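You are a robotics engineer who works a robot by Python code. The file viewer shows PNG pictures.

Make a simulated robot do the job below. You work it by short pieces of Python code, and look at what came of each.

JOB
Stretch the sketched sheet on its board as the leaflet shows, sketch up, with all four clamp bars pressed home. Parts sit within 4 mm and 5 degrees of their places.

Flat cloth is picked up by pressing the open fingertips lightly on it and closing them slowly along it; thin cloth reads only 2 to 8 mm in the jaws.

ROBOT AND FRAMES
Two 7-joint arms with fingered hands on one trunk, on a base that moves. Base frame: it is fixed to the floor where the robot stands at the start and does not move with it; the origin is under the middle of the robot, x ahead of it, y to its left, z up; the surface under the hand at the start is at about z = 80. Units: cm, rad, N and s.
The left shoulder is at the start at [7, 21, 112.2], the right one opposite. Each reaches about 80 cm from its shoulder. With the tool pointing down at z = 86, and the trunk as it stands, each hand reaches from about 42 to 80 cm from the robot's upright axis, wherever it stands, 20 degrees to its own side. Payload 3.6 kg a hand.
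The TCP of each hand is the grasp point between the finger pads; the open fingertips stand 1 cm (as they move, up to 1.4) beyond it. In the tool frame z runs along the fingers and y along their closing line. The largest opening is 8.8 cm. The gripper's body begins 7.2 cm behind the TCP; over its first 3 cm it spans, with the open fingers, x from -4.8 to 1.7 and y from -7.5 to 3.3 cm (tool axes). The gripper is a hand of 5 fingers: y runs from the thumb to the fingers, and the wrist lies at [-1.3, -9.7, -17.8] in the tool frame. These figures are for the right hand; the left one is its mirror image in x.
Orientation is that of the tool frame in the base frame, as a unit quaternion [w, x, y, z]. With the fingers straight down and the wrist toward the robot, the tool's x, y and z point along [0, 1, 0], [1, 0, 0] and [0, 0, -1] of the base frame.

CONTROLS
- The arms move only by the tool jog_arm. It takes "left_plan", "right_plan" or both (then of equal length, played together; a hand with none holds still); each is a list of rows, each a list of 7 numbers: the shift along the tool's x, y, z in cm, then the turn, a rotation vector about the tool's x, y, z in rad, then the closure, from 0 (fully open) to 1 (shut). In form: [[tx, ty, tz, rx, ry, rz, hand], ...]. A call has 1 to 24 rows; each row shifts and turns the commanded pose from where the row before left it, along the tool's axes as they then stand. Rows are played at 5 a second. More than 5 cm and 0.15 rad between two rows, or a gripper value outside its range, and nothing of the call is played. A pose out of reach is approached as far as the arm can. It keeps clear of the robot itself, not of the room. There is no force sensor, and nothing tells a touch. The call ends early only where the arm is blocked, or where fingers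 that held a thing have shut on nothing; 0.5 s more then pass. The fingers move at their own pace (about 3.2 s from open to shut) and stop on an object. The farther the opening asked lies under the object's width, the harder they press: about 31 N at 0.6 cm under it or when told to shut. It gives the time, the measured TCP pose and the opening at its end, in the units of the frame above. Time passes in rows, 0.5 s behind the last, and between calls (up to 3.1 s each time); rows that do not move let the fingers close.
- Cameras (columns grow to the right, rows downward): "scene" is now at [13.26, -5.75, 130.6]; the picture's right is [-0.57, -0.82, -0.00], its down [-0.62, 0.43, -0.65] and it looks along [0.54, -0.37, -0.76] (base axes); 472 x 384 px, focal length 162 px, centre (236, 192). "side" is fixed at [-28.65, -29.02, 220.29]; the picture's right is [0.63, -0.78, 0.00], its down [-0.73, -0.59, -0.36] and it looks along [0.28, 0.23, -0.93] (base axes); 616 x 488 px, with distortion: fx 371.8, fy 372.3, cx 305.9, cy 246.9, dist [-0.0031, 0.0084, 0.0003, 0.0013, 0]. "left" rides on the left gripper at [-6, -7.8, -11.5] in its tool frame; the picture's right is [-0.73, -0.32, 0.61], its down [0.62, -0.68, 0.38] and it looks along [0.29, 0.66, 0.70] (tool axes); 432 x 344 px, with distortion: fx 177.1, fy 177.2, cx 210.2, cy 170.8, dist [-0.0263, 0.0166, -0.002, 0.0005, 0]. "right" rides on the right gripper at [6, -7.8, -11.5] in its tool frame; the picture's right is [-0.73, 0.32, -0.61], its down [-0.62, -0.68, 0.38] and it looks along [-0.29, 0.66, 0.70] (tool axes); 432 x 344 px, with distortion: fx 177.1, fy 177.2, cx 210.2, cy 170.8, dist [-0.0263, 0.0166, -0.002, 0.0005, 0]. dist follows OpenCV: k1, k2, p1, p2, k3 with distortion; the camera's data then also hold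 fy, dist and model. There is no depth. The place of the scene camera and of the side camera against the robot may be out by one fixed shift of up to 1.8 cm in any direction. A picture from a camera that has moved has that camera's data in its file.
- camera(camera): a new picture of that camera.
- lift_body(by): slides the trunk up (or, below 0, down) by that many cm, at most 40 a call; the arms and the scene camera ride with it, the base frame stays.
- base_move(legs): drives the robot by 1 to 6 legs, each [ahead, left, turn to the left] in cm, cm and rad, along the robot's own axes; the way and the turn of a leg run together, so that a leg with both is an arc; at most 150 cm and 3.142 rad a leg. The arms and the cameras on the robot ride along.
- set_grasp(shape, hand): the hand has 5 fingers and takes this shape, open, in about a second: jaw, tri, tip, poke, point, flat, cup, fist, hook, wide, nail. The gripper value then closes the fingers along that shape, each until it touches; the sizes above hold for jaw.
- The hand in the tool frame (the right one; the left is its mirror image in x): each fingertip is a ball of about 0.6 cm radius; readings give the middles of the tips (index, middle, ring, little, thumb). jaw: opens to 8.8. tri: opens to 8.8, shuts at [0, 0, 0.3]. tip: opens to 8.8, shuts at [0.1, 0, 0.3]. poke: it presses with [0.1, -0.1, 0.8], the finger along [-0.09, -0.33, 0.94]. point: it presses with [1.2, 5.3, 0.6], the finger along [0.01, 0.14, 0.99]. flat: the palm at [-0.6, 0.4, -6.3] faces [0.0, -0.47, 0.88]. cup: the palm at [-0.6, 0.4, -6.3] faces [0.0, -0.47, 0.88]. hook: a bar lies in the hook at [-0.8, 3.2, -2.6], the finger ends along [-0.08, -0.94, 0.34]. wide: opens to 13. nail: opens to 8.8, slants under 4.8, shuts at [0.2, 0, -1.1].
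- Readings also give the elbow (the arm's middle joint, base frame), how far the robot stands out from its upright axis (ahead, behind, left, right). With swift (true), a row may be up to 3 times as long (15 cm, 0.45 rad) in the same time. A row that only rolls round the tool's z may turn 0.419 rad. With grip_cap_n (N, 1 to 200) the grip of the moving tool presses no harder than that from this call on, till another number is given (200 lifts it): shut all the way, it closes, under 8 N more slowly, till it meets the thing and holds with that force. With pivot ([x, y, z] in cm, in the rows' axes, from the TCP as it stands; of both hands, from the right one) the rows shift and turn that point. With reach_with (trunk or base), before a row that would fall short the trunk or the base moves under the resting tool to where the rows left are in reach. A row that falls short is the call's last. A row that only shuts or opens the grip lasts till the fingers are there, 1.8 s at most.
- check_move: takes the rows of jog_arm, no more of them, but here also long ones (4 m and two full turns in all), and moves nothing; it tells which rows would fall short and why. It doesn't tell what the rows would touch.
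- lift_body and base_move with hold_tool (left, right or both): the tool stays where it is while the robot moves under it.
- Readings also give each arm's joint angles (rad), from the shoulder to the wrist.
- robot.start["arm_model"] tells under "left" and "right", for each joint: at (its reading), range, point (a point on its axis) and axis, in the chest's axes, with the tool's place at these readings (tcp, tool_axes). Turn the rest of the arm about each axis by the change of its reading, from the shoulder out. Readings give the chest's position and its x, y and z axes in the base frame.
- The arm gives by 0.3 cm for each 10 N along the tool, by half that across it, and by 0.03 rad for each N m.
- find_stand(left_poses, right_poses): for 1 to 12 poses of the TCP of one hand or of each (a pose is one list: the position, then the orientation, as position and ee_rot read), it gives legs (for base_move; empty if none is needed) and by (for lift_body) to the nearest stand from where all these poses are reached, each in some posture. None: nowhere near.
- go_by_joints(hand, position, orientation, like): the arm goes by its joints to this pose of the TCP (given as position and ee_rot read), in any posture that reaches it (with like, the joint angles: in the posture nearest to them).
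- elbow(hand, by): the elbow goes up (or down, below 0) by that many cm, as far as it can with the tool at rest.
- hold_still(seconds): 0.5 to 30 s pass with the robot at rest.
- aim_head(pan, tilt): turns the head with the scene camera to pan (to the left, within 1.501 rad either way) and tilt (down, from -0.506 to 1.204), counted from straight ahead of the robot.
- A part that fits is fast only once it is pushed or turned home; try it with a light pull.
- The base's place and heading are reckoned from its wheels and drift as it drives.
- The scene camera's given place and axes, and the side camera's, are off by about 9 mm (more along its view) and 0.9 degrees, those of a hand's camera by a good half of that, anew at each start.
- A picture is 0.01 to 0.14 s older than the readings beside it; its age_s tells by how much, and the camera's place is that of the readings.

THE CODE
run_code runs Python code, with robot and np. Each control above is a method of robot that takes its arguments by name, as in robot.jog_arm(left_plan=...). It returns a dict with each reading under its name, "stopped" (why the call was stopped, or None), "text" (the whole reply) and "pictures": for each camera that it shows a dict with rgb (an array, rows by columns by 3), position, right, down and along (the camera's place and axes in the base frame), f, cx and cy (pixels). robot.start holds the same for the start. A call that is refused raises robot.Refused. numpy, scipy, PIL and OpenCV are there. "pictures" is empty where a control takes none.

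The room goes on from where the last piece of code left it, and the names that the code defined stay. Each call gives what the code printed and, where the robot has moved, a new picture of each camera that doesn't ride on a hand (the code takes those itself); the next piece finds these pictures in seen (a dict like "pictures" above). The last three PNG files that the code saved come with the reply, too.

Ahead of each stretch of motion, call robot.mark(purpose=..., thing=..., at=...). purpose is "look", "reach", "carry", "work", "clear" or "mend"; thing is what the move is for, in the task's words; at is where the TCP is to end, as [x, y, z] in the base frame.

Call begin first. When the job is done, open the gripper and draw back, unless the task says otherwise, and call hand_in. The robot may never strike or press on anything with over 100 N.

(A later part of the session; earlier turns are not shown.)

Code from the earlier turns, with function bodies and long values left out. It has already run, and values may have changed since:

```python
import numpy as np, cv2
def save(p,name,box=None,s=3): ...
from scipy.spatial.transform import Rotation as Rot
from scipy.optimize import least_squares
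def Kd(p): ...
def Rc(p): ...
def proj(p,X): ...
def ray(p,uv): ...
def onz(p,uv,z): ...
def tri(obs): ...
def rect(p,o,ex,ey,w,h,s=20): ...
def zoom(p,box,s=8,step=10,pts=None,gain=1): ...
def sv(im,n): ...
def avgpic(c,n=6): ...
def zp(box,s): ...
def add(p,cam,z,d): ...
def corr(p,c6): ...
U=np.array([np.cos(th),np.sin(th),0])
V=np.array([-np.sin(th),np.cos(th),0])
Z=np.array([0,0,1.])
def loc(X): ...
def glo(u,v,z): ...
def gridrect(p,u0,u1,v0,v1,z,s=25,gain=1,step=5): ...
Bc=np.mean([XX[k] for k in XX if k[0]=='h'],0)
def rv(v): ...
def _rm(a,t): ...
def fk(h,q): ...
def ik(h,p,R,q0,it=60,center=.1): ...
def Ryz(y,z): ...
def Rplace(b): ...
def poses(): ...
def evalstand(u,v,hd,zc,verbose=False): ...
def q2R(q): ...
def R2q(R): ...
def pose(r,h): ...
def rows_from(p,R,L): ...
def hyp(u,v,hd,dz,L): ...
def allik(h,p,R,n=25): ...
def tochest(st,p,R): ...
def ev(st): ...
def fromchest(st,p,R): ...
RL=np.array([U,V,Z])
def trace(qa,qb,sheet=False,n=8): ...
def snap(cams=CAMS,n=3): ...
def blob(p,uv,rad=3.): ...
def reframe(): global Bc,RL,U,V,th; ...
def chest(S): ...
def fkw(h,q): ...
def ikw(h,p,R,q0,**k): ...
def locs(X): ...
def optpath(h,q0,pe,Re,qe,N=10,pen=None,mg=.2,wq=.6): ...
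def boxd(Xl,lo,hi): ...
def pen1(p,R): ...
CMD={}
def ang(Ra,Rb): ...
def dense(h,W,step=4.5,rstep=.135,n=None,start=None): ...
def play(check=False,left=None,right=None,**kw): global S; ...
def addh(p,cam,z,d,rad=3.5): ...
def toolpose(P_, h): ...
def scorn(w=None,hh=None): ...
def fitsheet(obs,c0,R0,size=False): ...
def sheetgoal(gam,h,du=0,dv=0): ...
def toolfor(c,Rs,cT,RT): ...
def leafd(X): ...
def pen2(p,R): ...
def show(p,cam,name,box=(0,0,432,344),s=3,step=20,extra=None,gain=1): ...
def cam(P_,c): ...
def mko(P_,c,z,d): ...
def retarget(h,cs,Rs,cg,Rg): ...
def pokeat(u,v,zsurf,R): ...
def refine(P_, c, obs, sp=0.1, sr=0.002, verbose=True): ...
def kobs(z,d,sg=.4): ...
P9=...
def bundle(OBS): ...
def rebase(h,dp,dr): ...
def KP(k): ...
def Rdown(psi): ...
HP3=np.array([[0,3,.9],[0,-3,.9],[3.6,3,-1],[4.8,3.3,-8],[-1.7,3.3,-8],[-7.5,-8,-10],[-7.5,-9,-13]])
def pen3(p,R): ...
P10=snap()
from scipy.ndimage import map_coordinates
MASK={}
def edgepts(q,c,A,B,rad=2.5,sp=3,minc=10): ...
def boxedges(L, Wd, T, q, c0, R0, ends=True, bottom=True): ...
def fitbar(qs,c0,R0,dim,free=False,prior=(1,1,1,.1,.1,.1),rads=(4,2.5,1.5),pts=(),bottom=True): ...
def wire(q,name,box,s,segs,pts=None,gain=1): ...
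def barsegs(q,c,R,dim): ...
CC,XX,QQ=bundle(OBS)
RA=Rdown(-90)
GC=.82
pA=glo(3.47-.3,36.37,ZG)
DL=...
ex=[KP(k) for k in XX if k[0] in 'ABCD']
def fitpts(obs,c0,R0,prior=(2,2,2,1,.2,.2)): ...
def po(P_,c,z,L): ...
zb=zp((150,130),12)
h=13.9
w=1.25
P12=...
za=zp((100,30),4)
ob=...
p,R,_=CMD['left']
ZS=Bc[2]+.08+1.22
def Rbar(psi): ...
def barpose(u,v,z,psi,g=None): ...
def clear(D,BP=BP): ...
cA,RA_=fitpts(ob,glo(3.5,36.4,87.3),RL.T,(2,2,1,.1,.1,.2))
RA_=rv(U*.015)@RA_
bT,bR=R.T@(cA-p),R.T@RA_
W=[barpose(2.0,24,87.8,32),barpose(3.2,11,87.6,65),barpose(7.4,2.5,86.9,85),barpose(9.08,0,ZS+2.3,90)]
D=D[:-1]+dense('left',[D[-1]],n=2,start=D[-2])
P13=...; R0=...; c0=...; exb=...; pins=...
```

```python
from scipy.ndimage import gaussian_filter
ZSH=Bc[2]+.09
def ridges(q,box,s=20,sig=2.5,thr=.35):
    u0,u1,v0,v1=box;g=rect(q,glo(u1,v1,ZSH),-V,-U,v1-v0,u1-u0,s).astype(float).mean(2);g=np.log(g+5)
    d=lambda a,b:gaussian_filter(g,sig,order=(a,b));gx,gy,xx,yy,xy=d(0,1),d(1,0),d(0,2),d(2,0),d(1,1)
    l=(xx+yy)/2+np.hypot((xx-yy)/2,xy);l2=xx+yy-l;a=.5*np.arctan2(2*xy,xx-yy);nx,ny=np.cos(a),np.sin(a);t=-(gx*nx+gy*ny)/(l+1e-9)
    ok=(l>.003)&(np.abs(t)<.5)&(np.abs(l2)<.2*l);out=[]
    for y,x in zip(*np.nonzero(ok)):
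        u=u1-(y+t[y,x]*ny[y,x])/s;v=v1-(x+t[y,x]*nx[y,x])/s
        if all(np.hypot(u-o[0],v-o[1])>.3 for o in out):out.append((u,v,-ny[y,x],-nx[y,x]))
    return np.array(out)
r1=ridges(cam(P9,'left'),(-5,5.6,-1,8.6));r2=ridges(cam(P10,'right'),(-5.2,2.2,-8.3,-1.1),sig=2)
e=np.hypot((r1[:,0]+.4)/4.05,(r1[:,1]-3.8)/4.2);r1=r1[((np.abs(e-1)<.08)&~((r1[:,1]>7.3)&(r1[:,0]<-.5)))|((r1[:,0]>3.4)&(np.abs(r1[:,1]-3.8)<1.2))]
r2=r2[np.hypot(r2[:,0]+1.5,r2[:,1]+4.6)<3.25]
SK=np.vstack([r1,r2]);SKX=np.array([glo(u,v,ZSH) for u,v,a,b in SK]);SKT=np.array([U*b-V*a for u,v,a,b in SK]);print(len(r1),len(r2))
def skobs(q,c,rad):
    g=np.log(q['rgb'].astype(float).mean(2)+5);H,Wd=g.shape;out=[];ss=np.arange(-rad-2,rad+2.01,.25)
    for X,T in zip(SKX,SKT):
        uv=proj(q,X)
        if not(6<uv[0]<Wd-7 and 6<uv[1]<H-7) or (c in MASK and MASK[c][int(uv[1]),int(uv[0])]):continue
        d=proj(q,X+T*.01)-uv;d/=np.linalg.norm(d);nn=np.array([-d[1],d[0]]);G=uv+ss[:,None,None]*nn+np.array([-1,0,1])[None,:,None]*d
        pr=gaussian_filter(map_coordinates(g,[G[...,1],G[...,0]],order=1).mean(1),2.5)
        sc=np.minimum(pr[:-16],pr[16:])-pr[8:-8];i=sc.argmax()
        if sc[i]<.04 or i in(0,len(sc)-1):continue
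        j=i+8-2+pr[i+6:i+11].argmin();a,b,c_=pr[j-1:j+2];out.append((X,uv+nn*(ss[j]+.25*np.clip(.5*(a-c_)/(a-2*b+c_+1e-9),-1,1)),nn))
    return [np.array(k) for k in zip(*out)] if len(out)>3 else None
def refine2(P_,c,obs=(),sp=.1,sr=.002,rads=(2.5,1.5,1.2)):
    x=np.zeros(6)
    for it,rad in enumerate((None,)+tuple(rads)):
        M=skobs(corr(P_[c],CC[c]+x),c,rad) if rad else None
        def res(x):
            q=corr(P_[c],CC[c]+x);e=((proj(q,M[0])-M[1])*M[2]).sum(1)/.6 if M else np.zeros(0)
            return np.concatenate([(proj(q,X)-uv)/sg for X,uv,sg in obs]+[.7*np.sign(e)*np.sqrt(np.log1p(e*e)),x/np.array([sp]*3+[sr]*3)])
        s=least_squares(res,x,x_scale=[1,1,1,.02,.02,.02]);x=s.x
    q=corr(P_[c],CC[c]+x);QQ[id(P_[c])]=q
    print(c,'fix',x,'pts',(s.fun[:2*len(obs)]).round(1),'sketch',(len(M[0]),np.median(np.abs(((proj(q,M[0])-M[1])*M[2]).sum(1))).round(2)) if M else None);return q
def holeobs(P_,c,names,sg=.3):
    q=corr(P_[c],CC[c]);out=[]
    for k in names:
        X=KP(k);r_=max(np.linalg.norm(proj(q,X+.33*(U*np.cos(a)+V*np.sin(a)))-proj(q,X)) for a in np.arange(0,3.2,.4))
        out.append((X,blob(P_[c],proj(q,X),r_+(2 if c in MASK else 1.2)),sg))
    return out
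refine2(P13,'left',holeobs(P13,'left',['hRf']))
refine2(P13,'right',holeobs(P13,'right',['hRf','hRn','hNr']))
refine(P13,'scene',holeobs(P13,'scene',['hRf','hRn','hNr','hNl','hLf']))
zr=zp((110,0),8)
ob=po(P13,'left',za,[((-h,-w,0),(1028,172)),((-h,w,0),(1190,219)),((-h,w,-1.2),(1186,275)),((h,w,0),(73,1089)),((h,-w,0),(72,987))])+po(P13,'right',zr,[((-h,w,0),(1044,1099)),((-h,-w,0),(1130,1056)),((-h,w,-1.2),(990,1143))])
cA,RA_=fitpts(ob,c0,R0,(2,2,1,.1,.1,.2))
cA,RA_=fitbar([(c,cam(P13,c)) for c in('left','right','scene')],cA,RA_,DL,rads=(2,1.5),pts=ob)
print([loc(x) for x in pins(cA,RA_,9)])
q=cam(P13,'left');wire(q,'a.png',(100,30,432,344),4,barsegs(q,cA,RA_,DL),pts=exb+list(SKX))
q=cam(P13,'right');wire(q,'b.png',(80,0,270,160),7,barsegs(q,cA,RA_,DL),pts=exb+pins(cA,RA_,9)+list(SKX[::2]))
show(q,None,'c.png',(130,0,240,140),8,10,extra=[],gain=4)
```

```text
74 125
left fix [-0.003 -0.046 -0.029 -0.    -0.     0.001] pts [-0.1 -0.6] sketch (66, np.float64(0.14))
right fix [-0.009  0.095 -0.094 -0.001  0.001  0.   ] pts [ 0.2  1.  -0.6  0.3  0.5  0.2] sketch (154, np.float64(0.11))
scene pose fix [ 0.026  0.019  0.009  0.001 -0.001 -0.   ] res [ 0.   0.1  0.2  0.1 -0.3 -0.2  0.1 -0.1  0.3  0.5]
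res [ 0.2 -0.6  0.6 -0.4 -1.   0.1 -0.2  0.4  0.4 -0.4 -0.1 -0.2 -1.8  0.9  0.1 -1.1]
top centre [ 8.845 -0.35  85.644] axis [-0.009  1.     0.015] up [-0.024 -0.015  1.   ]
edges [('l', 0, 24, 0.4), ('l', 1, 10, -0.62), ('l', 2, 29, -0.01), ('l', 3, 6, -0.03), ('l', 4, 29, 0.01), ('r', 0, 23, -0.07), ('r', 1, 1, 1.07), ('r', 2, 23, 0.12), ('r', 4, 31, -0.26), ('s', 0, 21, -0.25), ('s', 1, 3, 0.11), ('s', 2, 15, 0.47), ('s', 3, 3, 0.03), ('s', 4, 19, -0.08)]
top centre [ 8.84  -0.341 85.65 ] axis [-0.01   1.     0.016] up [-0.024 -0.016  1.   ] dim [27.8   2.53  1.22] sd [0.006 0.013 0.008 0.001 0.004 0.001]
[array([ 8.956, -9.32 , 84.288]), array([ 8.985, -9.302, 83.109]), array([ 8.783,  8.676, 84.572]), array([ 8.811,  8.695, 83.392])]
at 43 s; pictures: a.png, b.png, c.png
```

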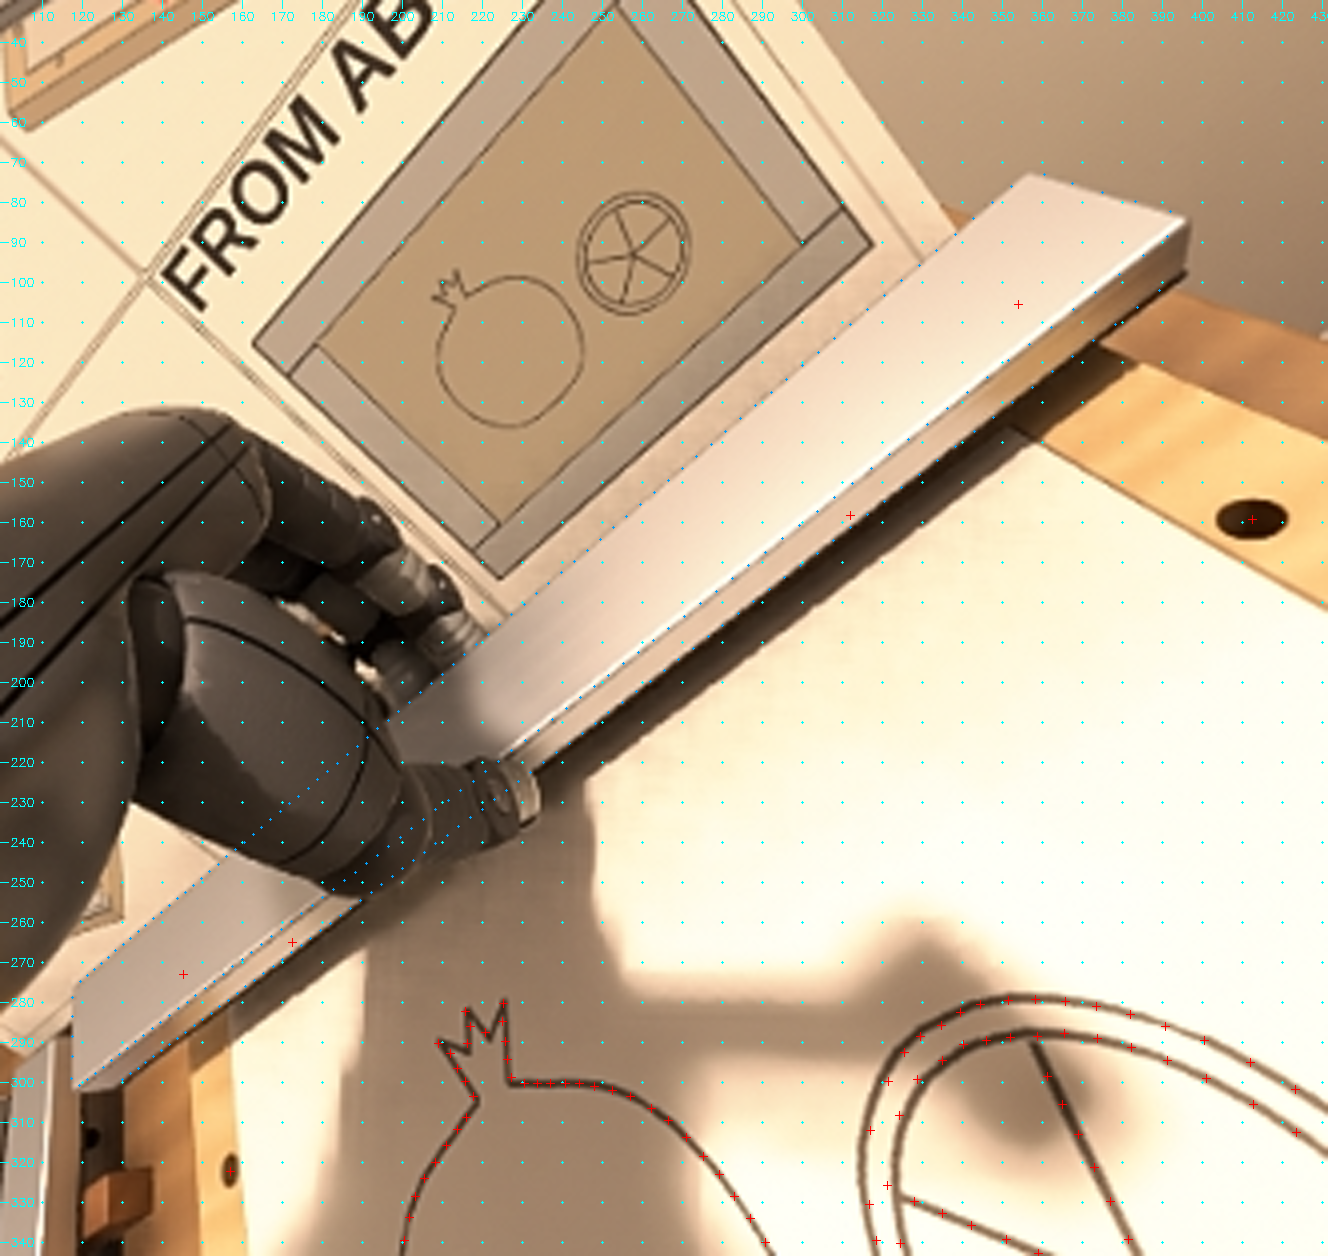

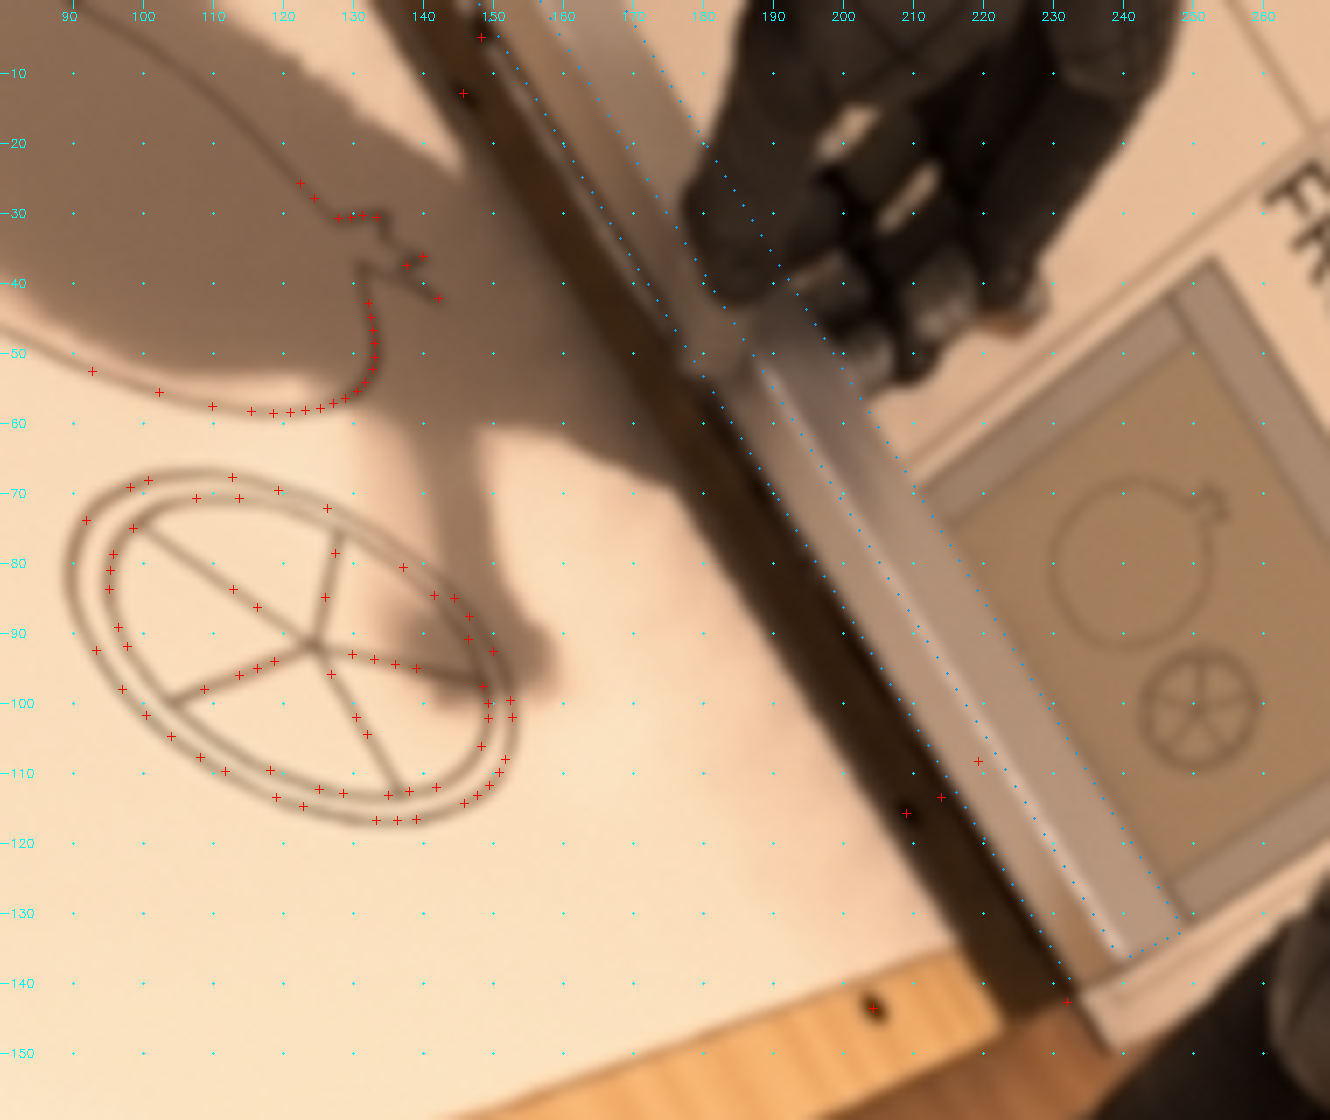

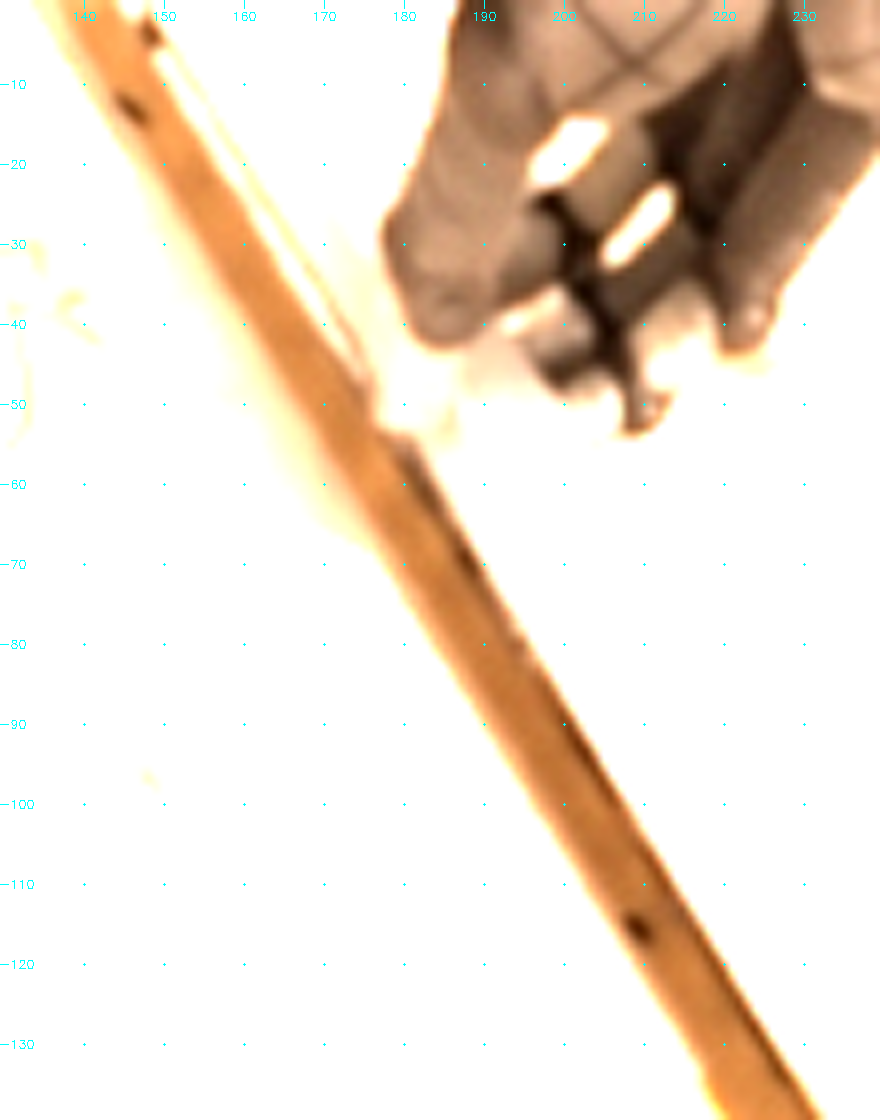

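```python
c0,R0=glo(9.08,0,ZS+1.3),Rbar(90)
pe,Re=retarget('left',cA,RA_,c0,R0)
robot.mark(purpose='carry',thing='long clamp bar',at=[float(x) for x in pe-1.3*Z])
play(left=dense('left',[(pe,Re,GC)],n=2));P14=snap()
def measure(P_,c0,R0,dim,hl,hr,hs,a,lbox=(100,30,432,344),rbox=(80,0,270,160),rads=(3,2,1.5),cams=('left','right','scene')):
    refine2(P_,'left',holeobs(P_,'left',hl));refine2(P_,'right',holeobs(P_,'right',hr))
    refine(P_,'scene',holeobs(P_,'scene',hs),verbose=False) if hs else refine2(P_,'scene')
    c,R=fitbar([(c,cam(P_,c)) for c in cams],c0,R0,dim,rads=rads)
    print('pin tips',[loc(x).round(2) for x in pins(c,R,a)[1::2]])
    q=cam(P_,'left');wire(q,'a.png',lbox,4,barsegs(q,c,R,dim),pts=exb)
    q=cam(P_,'right');wire(q,'b.png',rbox,1300//(rbox[2]-rbox[0]),barsegs(q,c,R,dim),pts=exb+pins(c,R,a),gain=1.3)
    return c,R
cA,RA_=measure(P14,c0,R0,DL,['hRf','hLf'],['hRf','hRn','hNr'],['hRf','hRn','hNr','hNl','hLf'],9)
```

```text
2 rows; t 44.8 stopped: None chest z 112.2 []
left at [ 9.47 -0.31 84.6 ] err [ 0.2  -0.1  -0.18] rot err [ 0.003  0.003 -0.005] w 1.82 q [1.422, 0.119, -1.663, 1.206, 0.84, -1.18, 1.29] 
  tips [[-0.52, 1.52, 0.4], [0.86, 1.49, 0.35], [2.23, 1.51, 0.01], [3.6, 0.98, -0.98], [0.0, -1.81, 0.32]]
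Traceback (most recent call last):
  File "code43", line 14, in <module>
    cA,RA_=measure(P14,c0,R0,DL,['hRf','hLf'],['hRf','hRn','hNr'],['hRf','hRn','hNr','hNl','hLf'],9)
           ~~~~~~~^^^^^^^^^^^^^^^^^^^^^^^^^^^^^^^^^^^^^^^^^^^^^^^^^^^^^^^^^^^^^^^^^^^^^^^^^^^^^^^^^^
  File "code43", line 7, in measure
    refine2(P_,'left',holeobs(P_,'left',hl));refine2(P_,'right',holeobs(P_,'right',hr))
                      ~~~~~~~^^^^^^^^^^^^^^
  File "code42", line 42, in holeobs
    out.append((X,blob(P_[c],proj(q,X),r_+(2 if c in MASK else 1.2)),sg))
                  ~~~~^^^^^^^^^^^^^^^^^^^^^^^^^^^^^^^^^^^^^^^^^^^^^^
  File "code14", line 10, in blob
    yy,xx=np.mgrid[y0-n:y0+n+1,x0-n:x0+n+1];w=g[yy,xx];rr=np.hypot(xx-c[0],yy-c[1])
                                              ~^^^^^^^
IndexError: index 432 is out of bounds for axis 1 with size 432
at 45 s; pictures: scene, side
```

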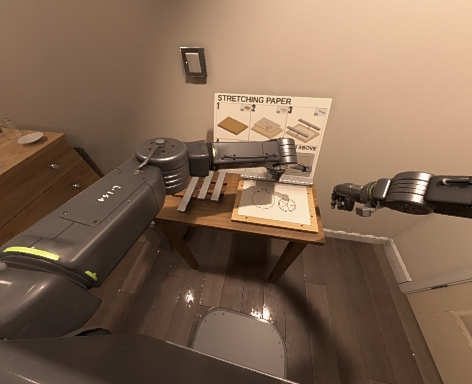

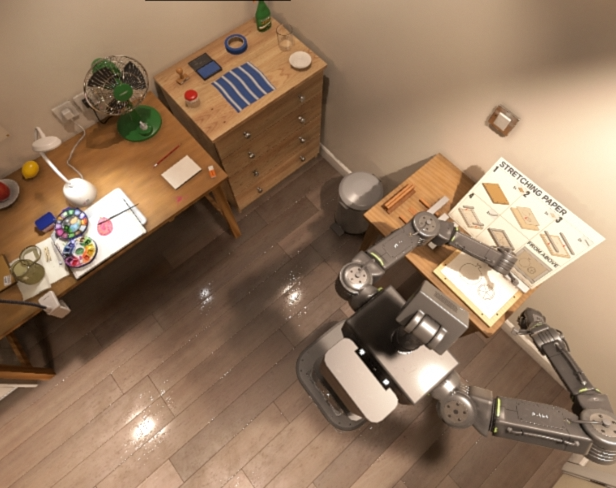

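```python
def holeobs(P_,c,names,sg=.3):
    q=corr(P_[c],CC[c]);out=[];H,Wd=q['rgb'].shape[:2]
    for k in names:
        X=KP(k);uv=proj(q,X)
        ring=proj(q,np.array([X+.42*(U*np.cos(a)+V*np.sin(a)) for a in np.arange(0,6.3,.4)]))
        if ring.min()<1 or ring[:,0].max()>Wd-2 or ring[:,1].max()>H-2 or (c in MASK and MASK[c][int(uv[1]),int(uv[0])]):continue
        if c not in MASK: out.append((X,blob(P_[c],uv,2.2),sg));continue
        s=40;g=rect(q,X+U*.8+V*.8,-V,-U,1.6,1.6,s).astype(float)[...,0];yy,xx=np.mgrid[:g.shape[0],:g.shape[1]]/s-.8
        m=proj(q,X-U*yy[...,None]-V*xx[...,None]);ins=(m[...,0]>1)&(m[...,0]<Wd-2)&(m[...,1]>1)&(m[...,1]<H-2);cx=cy=0
        for it in range(6):
            rr=np.hypot(xx-cx,yy-cy);bg=np.median(g[(rr>.45)&(rr<.55)&ins]);lo=np.median(g[rr<.15]);d=np.clip((bg-g)/(bg-lo+1e-9)*2.5-.75,0,1)*(rr<.52)*ins
            cx,cy=(d*xx).sum()/d.sum(),(d*yy).sum()/d.sum()
        if lo<.75*bg: out.append((X,proj(q,X-U*cy-V*cx),sg))
    return out
cA,RA_=measure(P14,c0,R0,DL,['hRf','hLf'],['hRf','hRn','hNr'],['hRf','hRn','hNr','hNl','hLf'],9)
```

```text
left fix [ 0.02  -0.008 -0.04   0.     0.    -0.   ] pts [-0.   0.3] sketch (57, np.float64(0.18))
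right fix [-0.014  0.094 -0.079 -0.001  0.001  0.   ] pts [-0.2  0.3 -0.6  0.3  0.3  0.4] sketch (161, np.float64(0.08))
edges [('l', 0, 22, 0.45), ('l', 1, 10, -0.04), ('l', 2, 29, 0.02), ('l', 3, 5, 0.76), ('l', 4, 28, -0.07), ('r', 0, 23, -0.06), ('r', 1, 1, 0.57), ('r', 2, 28, -1.03), ('r', 4, 32, -0.06), ('s', 0, 15, -0.25), ('s', 1, 3, 0.17), ('s', 2, 15, 0.37), ('s', 3, 2, 0.99), ('s', 4, 14, -0.03)]
top centre [ 9.09   0.12  84.766] axis [-0.003  1.     0.009] up [ 0.006 -0.009  1.   ] dim [27.8   2.53  1.22] sd [0.01  0.018 0.014 0.002 0.005 0.001]
pin tips [array([ 9.11, -8.86, 82.29]), array([ 9.04,  9.14, 82.44])]
at 45 s; pictures: a.png, b.png
```

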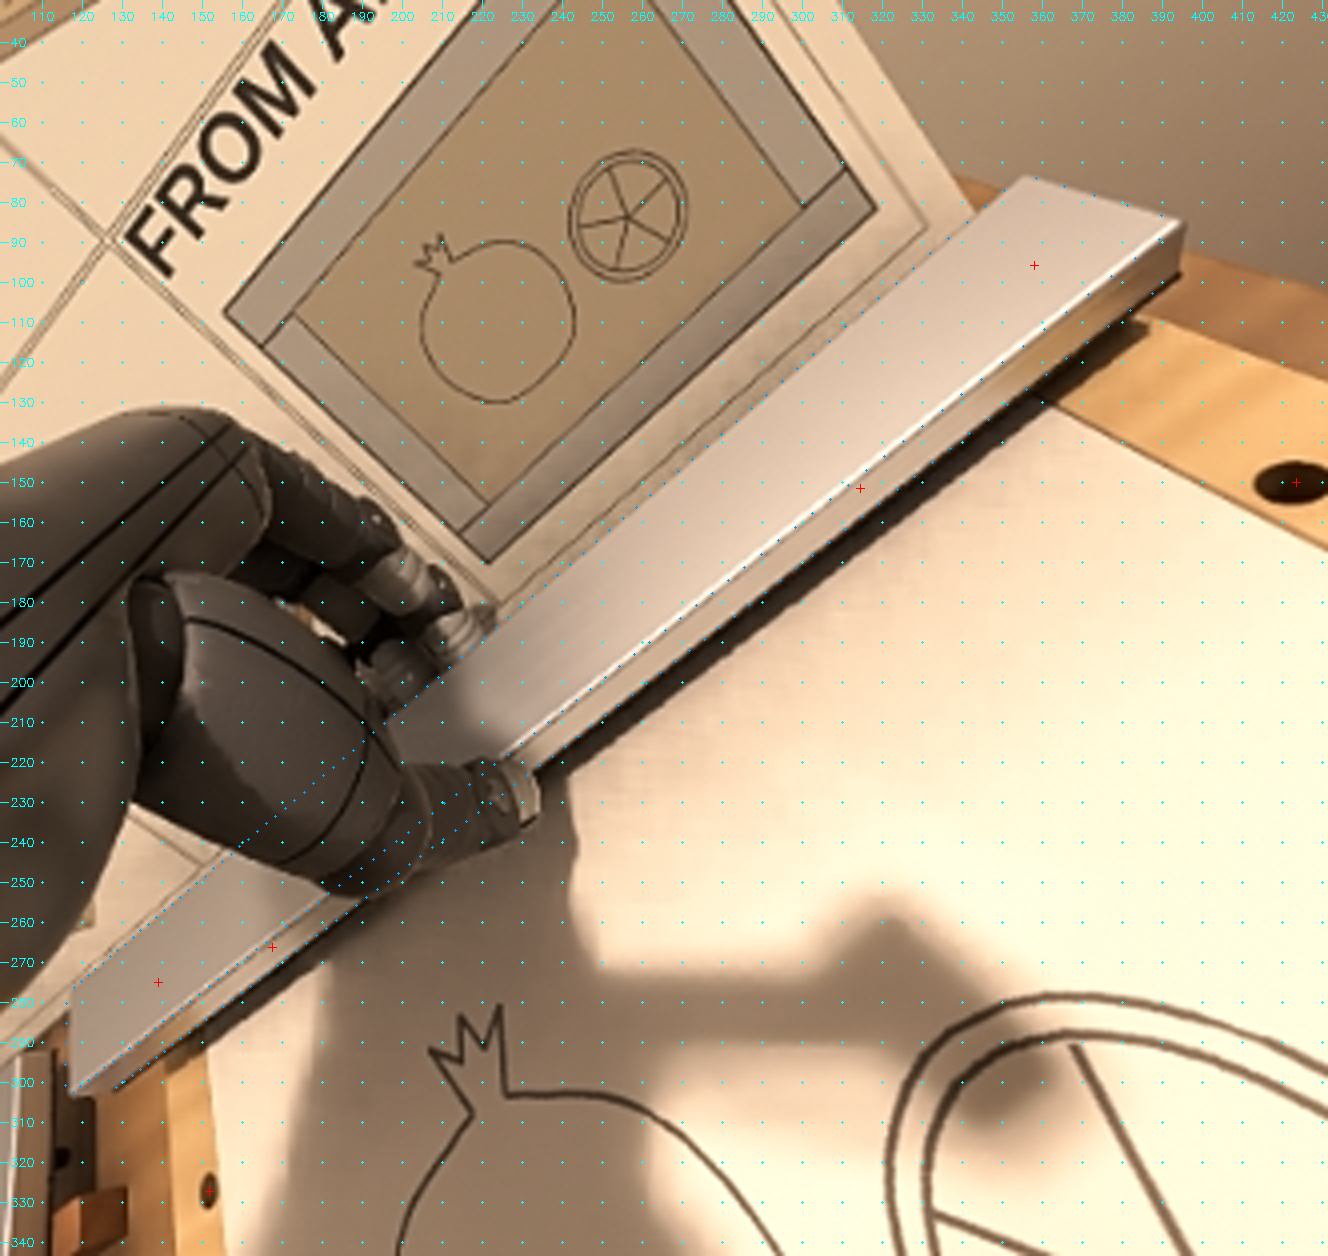

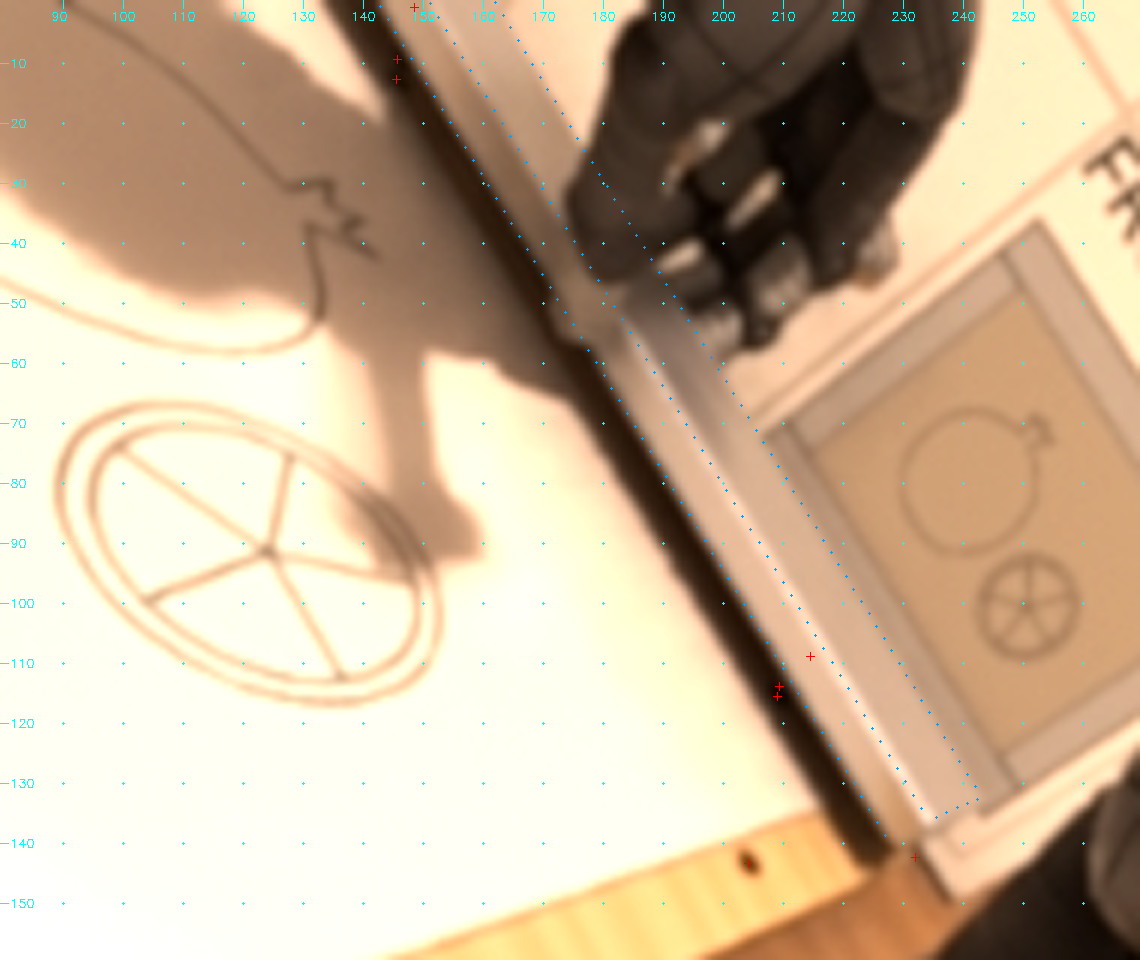

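```python
TILES={}
def tiles(P_,L,name='a.png',half=30,s=10,gain=1):
    ims=[]
    for i,(c,X,*o) in enumerate(L):
        q=cam(P_,c);uv=proj(q,X);hf=o[0] if o else half;s_=600//(2*hf);H,Wd=q['rgb'].shape[:2]
        x0=int(np.clip(uv[0]-hf,0,Wd-2*hf));y0=int(np.clip(uv[1]-hf,0,H-2*hf))
        im=q['rgb'][y0:y0+2*hf,x0:x0+2*hf].astype(float)*(o[1] if len(o)>1 else gain)
        im=cv2.resize(np.clip(im,0,255).astype(np.uint8),(600,600),interpolation=cv2.INTER_CUBIC);ims.append(im);TILES[i]=(q,x0,y0,600/(2*hf))
    while len(ims)%2: ims.append(np.zeros_like(ims[0]))
    sv(np.vstack([np.hstack(ims[i:i+2]) for i in range(0,len(ims),2)]),name)
def to(L):
    out=[]
    for X,(x,y) in L:
        q,x0,y0,s=TILES[int(y//600)*2+int(x//600)];out.append((q,np.array(X,float),np.array([x0+(x%600)/s-.5,y0+(y%600)/s-.5])))
    return out
B=lambda x,y,z:cA+RA_@np.array([x,y,z])
tiles(P14,[('left',B(-h,0,-.4)),('left',B(h,0,-.4),20),('right',B(-h,0,-.6),15),('right',B(-9,0,-2.4),15,4),('right',B(9,0,-2.4),15,4),('scene',B(-h,0,-.4),10)])
```

```text
at 45 s; pictures: a.png
```

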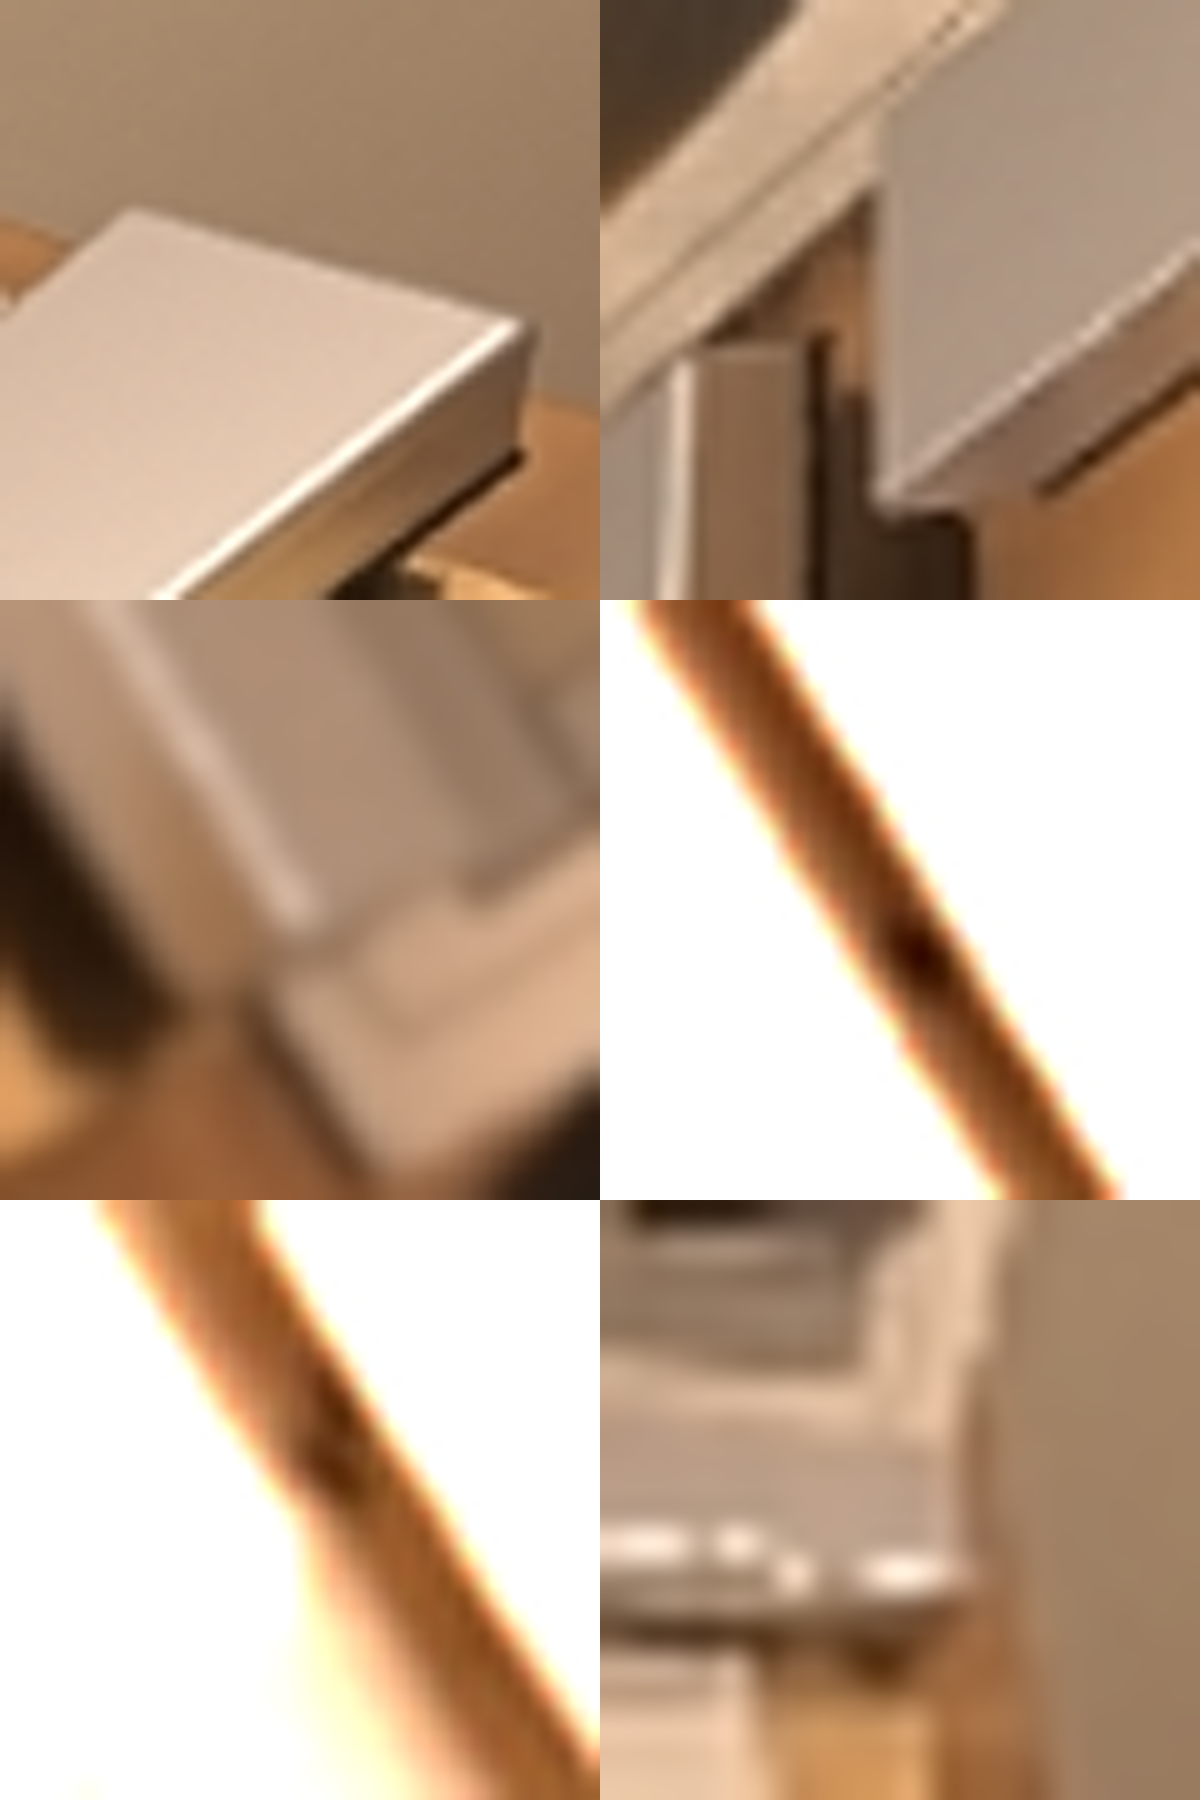

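```python
T=1.2
ob=to([((-h,-w,0),(133,206)),((-h,w,0),(538,328)),((-h,w,-T),(522,465)),((h,w,0),(878,514)),((h,-w,0),(878,116)),((h,w,-T),(1042,500)),((-h,w,0),(300,948)),((-h,-w,0),(468,882)),((-h,w,-T),(185,1030)),((-h,w,0),(970,1585))])
c2,R2=fitpts(ob,cA,RA_,(2,2,1,.1,.1,.2));print([loc(x).round(2) for x in pins(c2,R2,9)[1::2]])
def fitdim(obs,c0,R0):
    def res(x):
        R=rv(RL.T@x[3:6])@R0;cc=c0+RL.T@x[:3];return np.concatenate([(proj(q,cc+R@(np.array(X)*(1+x[6:])))-uv)/.5 for q,X,uv in obs])
    s=least_squares(res,np.zeros(9));x=s.x;R=rv(RL.T@x[3:6])@R0;cc=c0+RL.T@x[:3]
    print('res',(s.fun*.5).round(1));print('top centre',loc(cc),'axis',RL@R[:,0],'up',RL@R[:,2],np.array([2*h,2*w,T])*(1+x[6:]));return cc,R
c3,R3=fitdim(ob,cA,RA_)
```

```text
res [ 0.3  0.3  0.2 -0.7 -0.5  0.1 -0.3  0.2  0.3  0.   0.1 -0.2 -0.2 -0.   0.1 -0.6 -0.8  0.3  0.2  0.2]
top centre [ 9.108 -0.038 84.65 ] axis [-0.007  1.     0.016] up [ 0.017 -0.016  1.   ]
[array([ 9.13, -9.  , 82.11]), array([ 9.  ,  9.  , 82.39])]
res [-0.   0.2  0.3 -0.3 -0.4 -0.3 -0.1  0.2  0.4  0.1 -0.3 -0.3 -0.4  0.1  0.1 -0.5 -0.7  0.3  0.1  0.2]
top centre [ 9.185  0.158 84.521] axis [-0.002  1.     0.008] up [ 0.012 -0.008  1.   ] [28.196  2.539  1.156]
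at 45 s; pictures: none, as the robot has not moved
```

```python
cm=(cA+c2)/2;Rm=Rot.from_matrix([RA_,R2]).mean().as_matrix()
c0=glo(9.08,0,ZS+.5)
pe,Re=retarget('left',cm,Rm,c0,R0)
robot.mark(purpose='work',thing='long clamp bar',at=[float(x) for x in pe-.5*Z])
play(left=[(pe+Z*z,Re,GC) for z in(.7,.5,.25,0)]);P15=snap()
cA,RA_=measure(P15,c0,R0,DL,['hRf','hLf'],['hRf','hRn','hNr'],['hRf','hRn','hNr','hNl','hLf'],9)
```

```text
4 rows; t 45.9 stopped: None chest z 112.2 []
left at [ 9.23 -0.37 83.94] err [-0.01 -0.12 -0.05] rot err [0.002 0.005 0.001] w 1.85 q [1.405, 0.127, -1.667, 1.215, 0.812, -1.161, 1.312] 
  tips [[-0.52, 1.52, 0.4], [0.86, 1.49, 0.35], [2.23, 1.51, 0.01], [3.6, 0.98, -0.98], [0.0, -1.81, 0.32]]
left fix [-0.076 -0.027 -0.071 -0.     0.    -0.001] pts [-0.1  0.2] sketch (55, np.float64(0.21))
right fix [-0.021  0.094 -0.084 -0.001  0.001  0.   ] pts [-0.2  0.3 -0.6  0.3  0.2  0.4] sketch (160, np.float64(0.08))
edges [('l', 0, 22, 0.32), ('l', 1, 10, -0.02), ('l', 2, 29, 0.04), ('l', 3, 6, 0.14), ('l', 4, 29, -0.04), ('r', 0, 10, -0.1), ('r', 1, 1, -0.05), ('r', 2, 24, -0.53), ('r', 4, 24, -0.2), ('s', 0, 15, -0.27), ('s', 1, 3, -0.34), ('s', 2, 21, 0.72), ('s', 3, 3, 0.16), ('s', 4, 15, 0.63)]
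top centre [ 8.982 -0.005 84.09 ] axis [0.007 1.    0.027] up [-0.004 -0.027  1.   ] dim [27.8   2.53  1.22] sd [0.009 0.028 0.014 0.002 0.006 0.001]
pin tips [array([ 8.93, -8.94, 81.45]), array([ 9.06,  9.06, 81.93])]
at 46 s; pictures: scene, side, a.png, b.png
```

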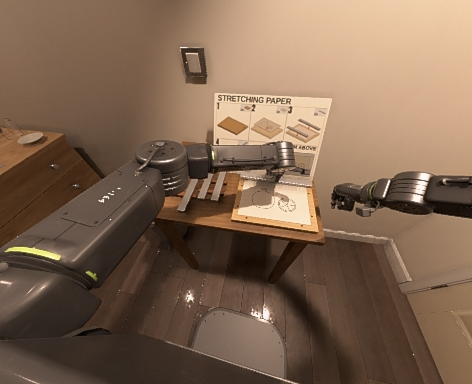

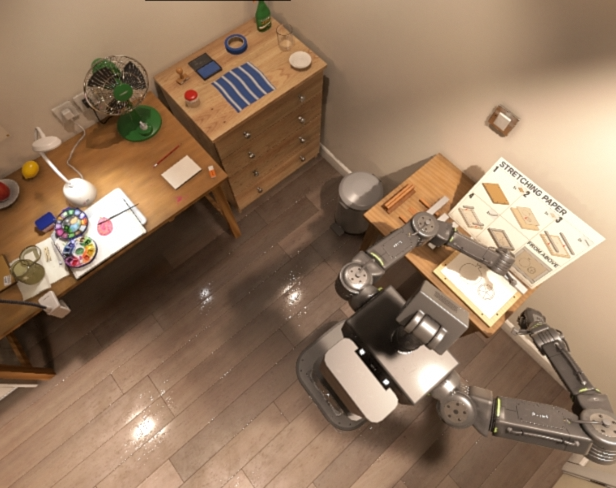

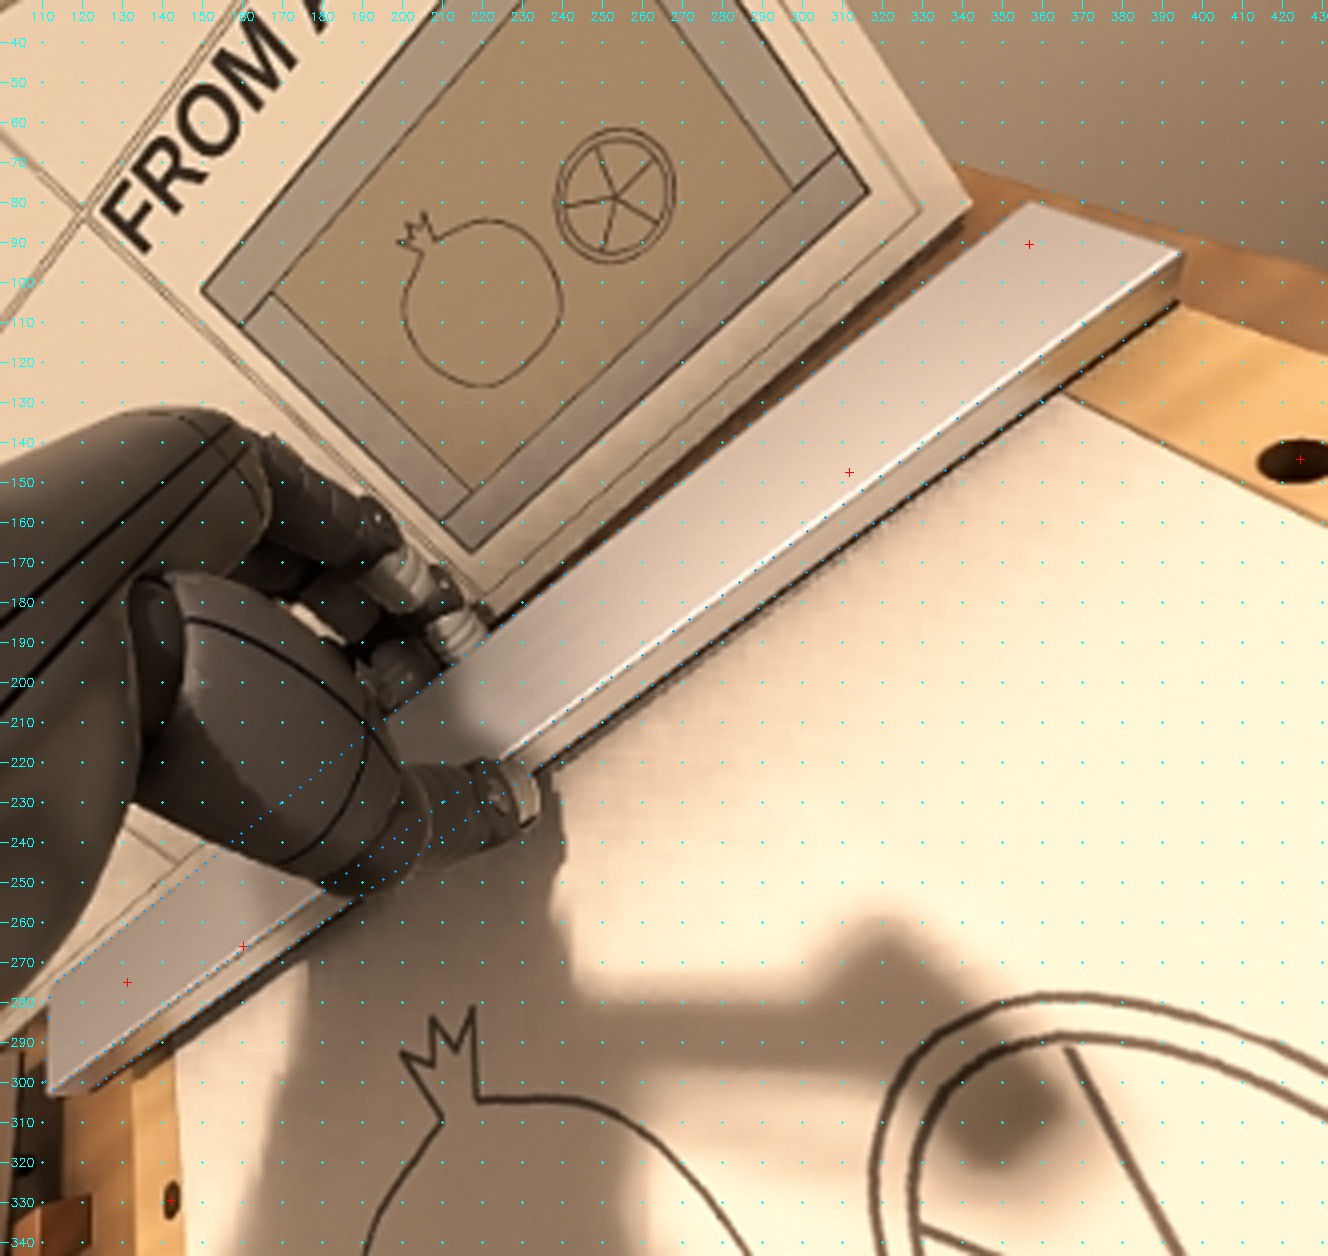

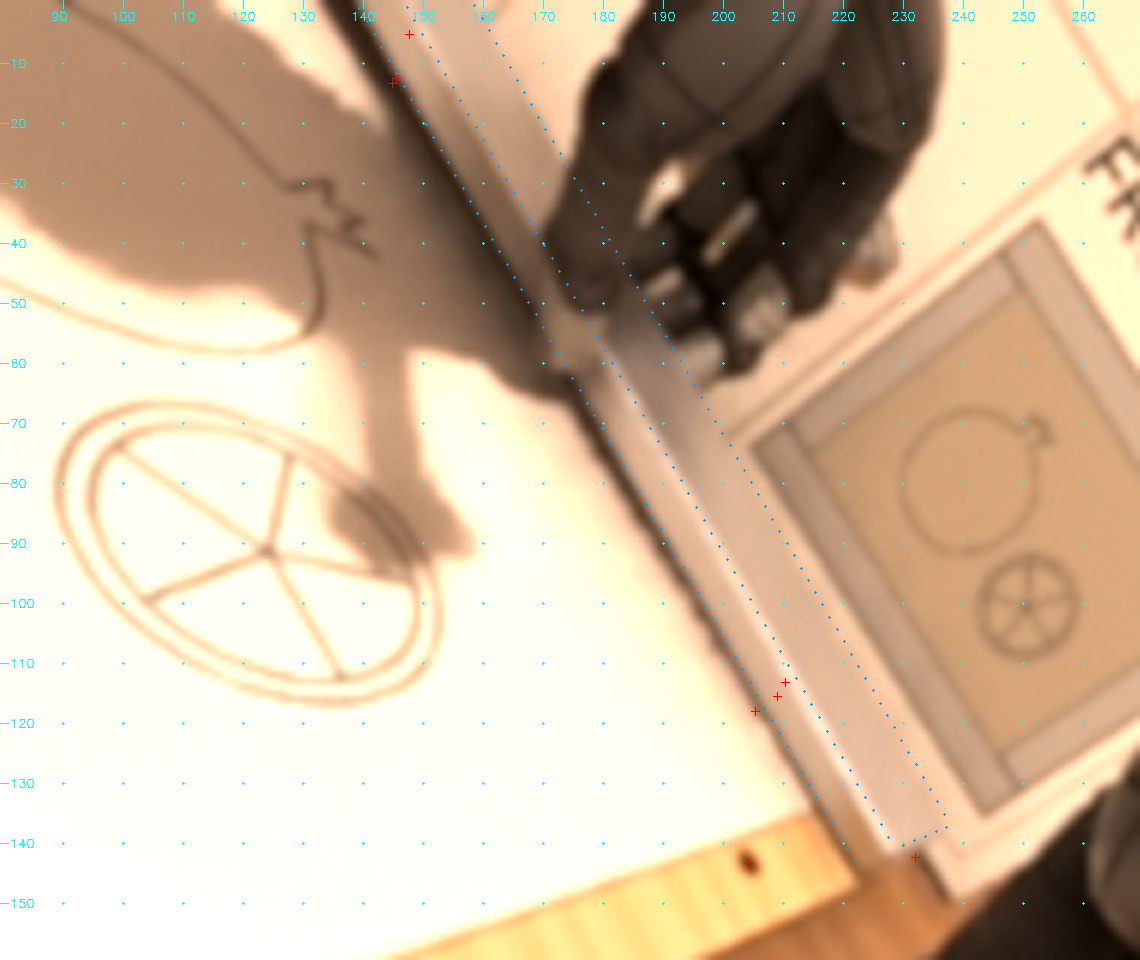

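```python
tiles(P15,[('left',B(-h,0,-.4)),('left',B(h,0,-.4),20),('right',B(-h,0,-.6),15),('scene',B(h,0,-.4),10),('right',B(9,0,-2.4),15,4),('scene',B(-h,0,-.4),10)])
```

```text
at 46 s; pictures: a.png
```

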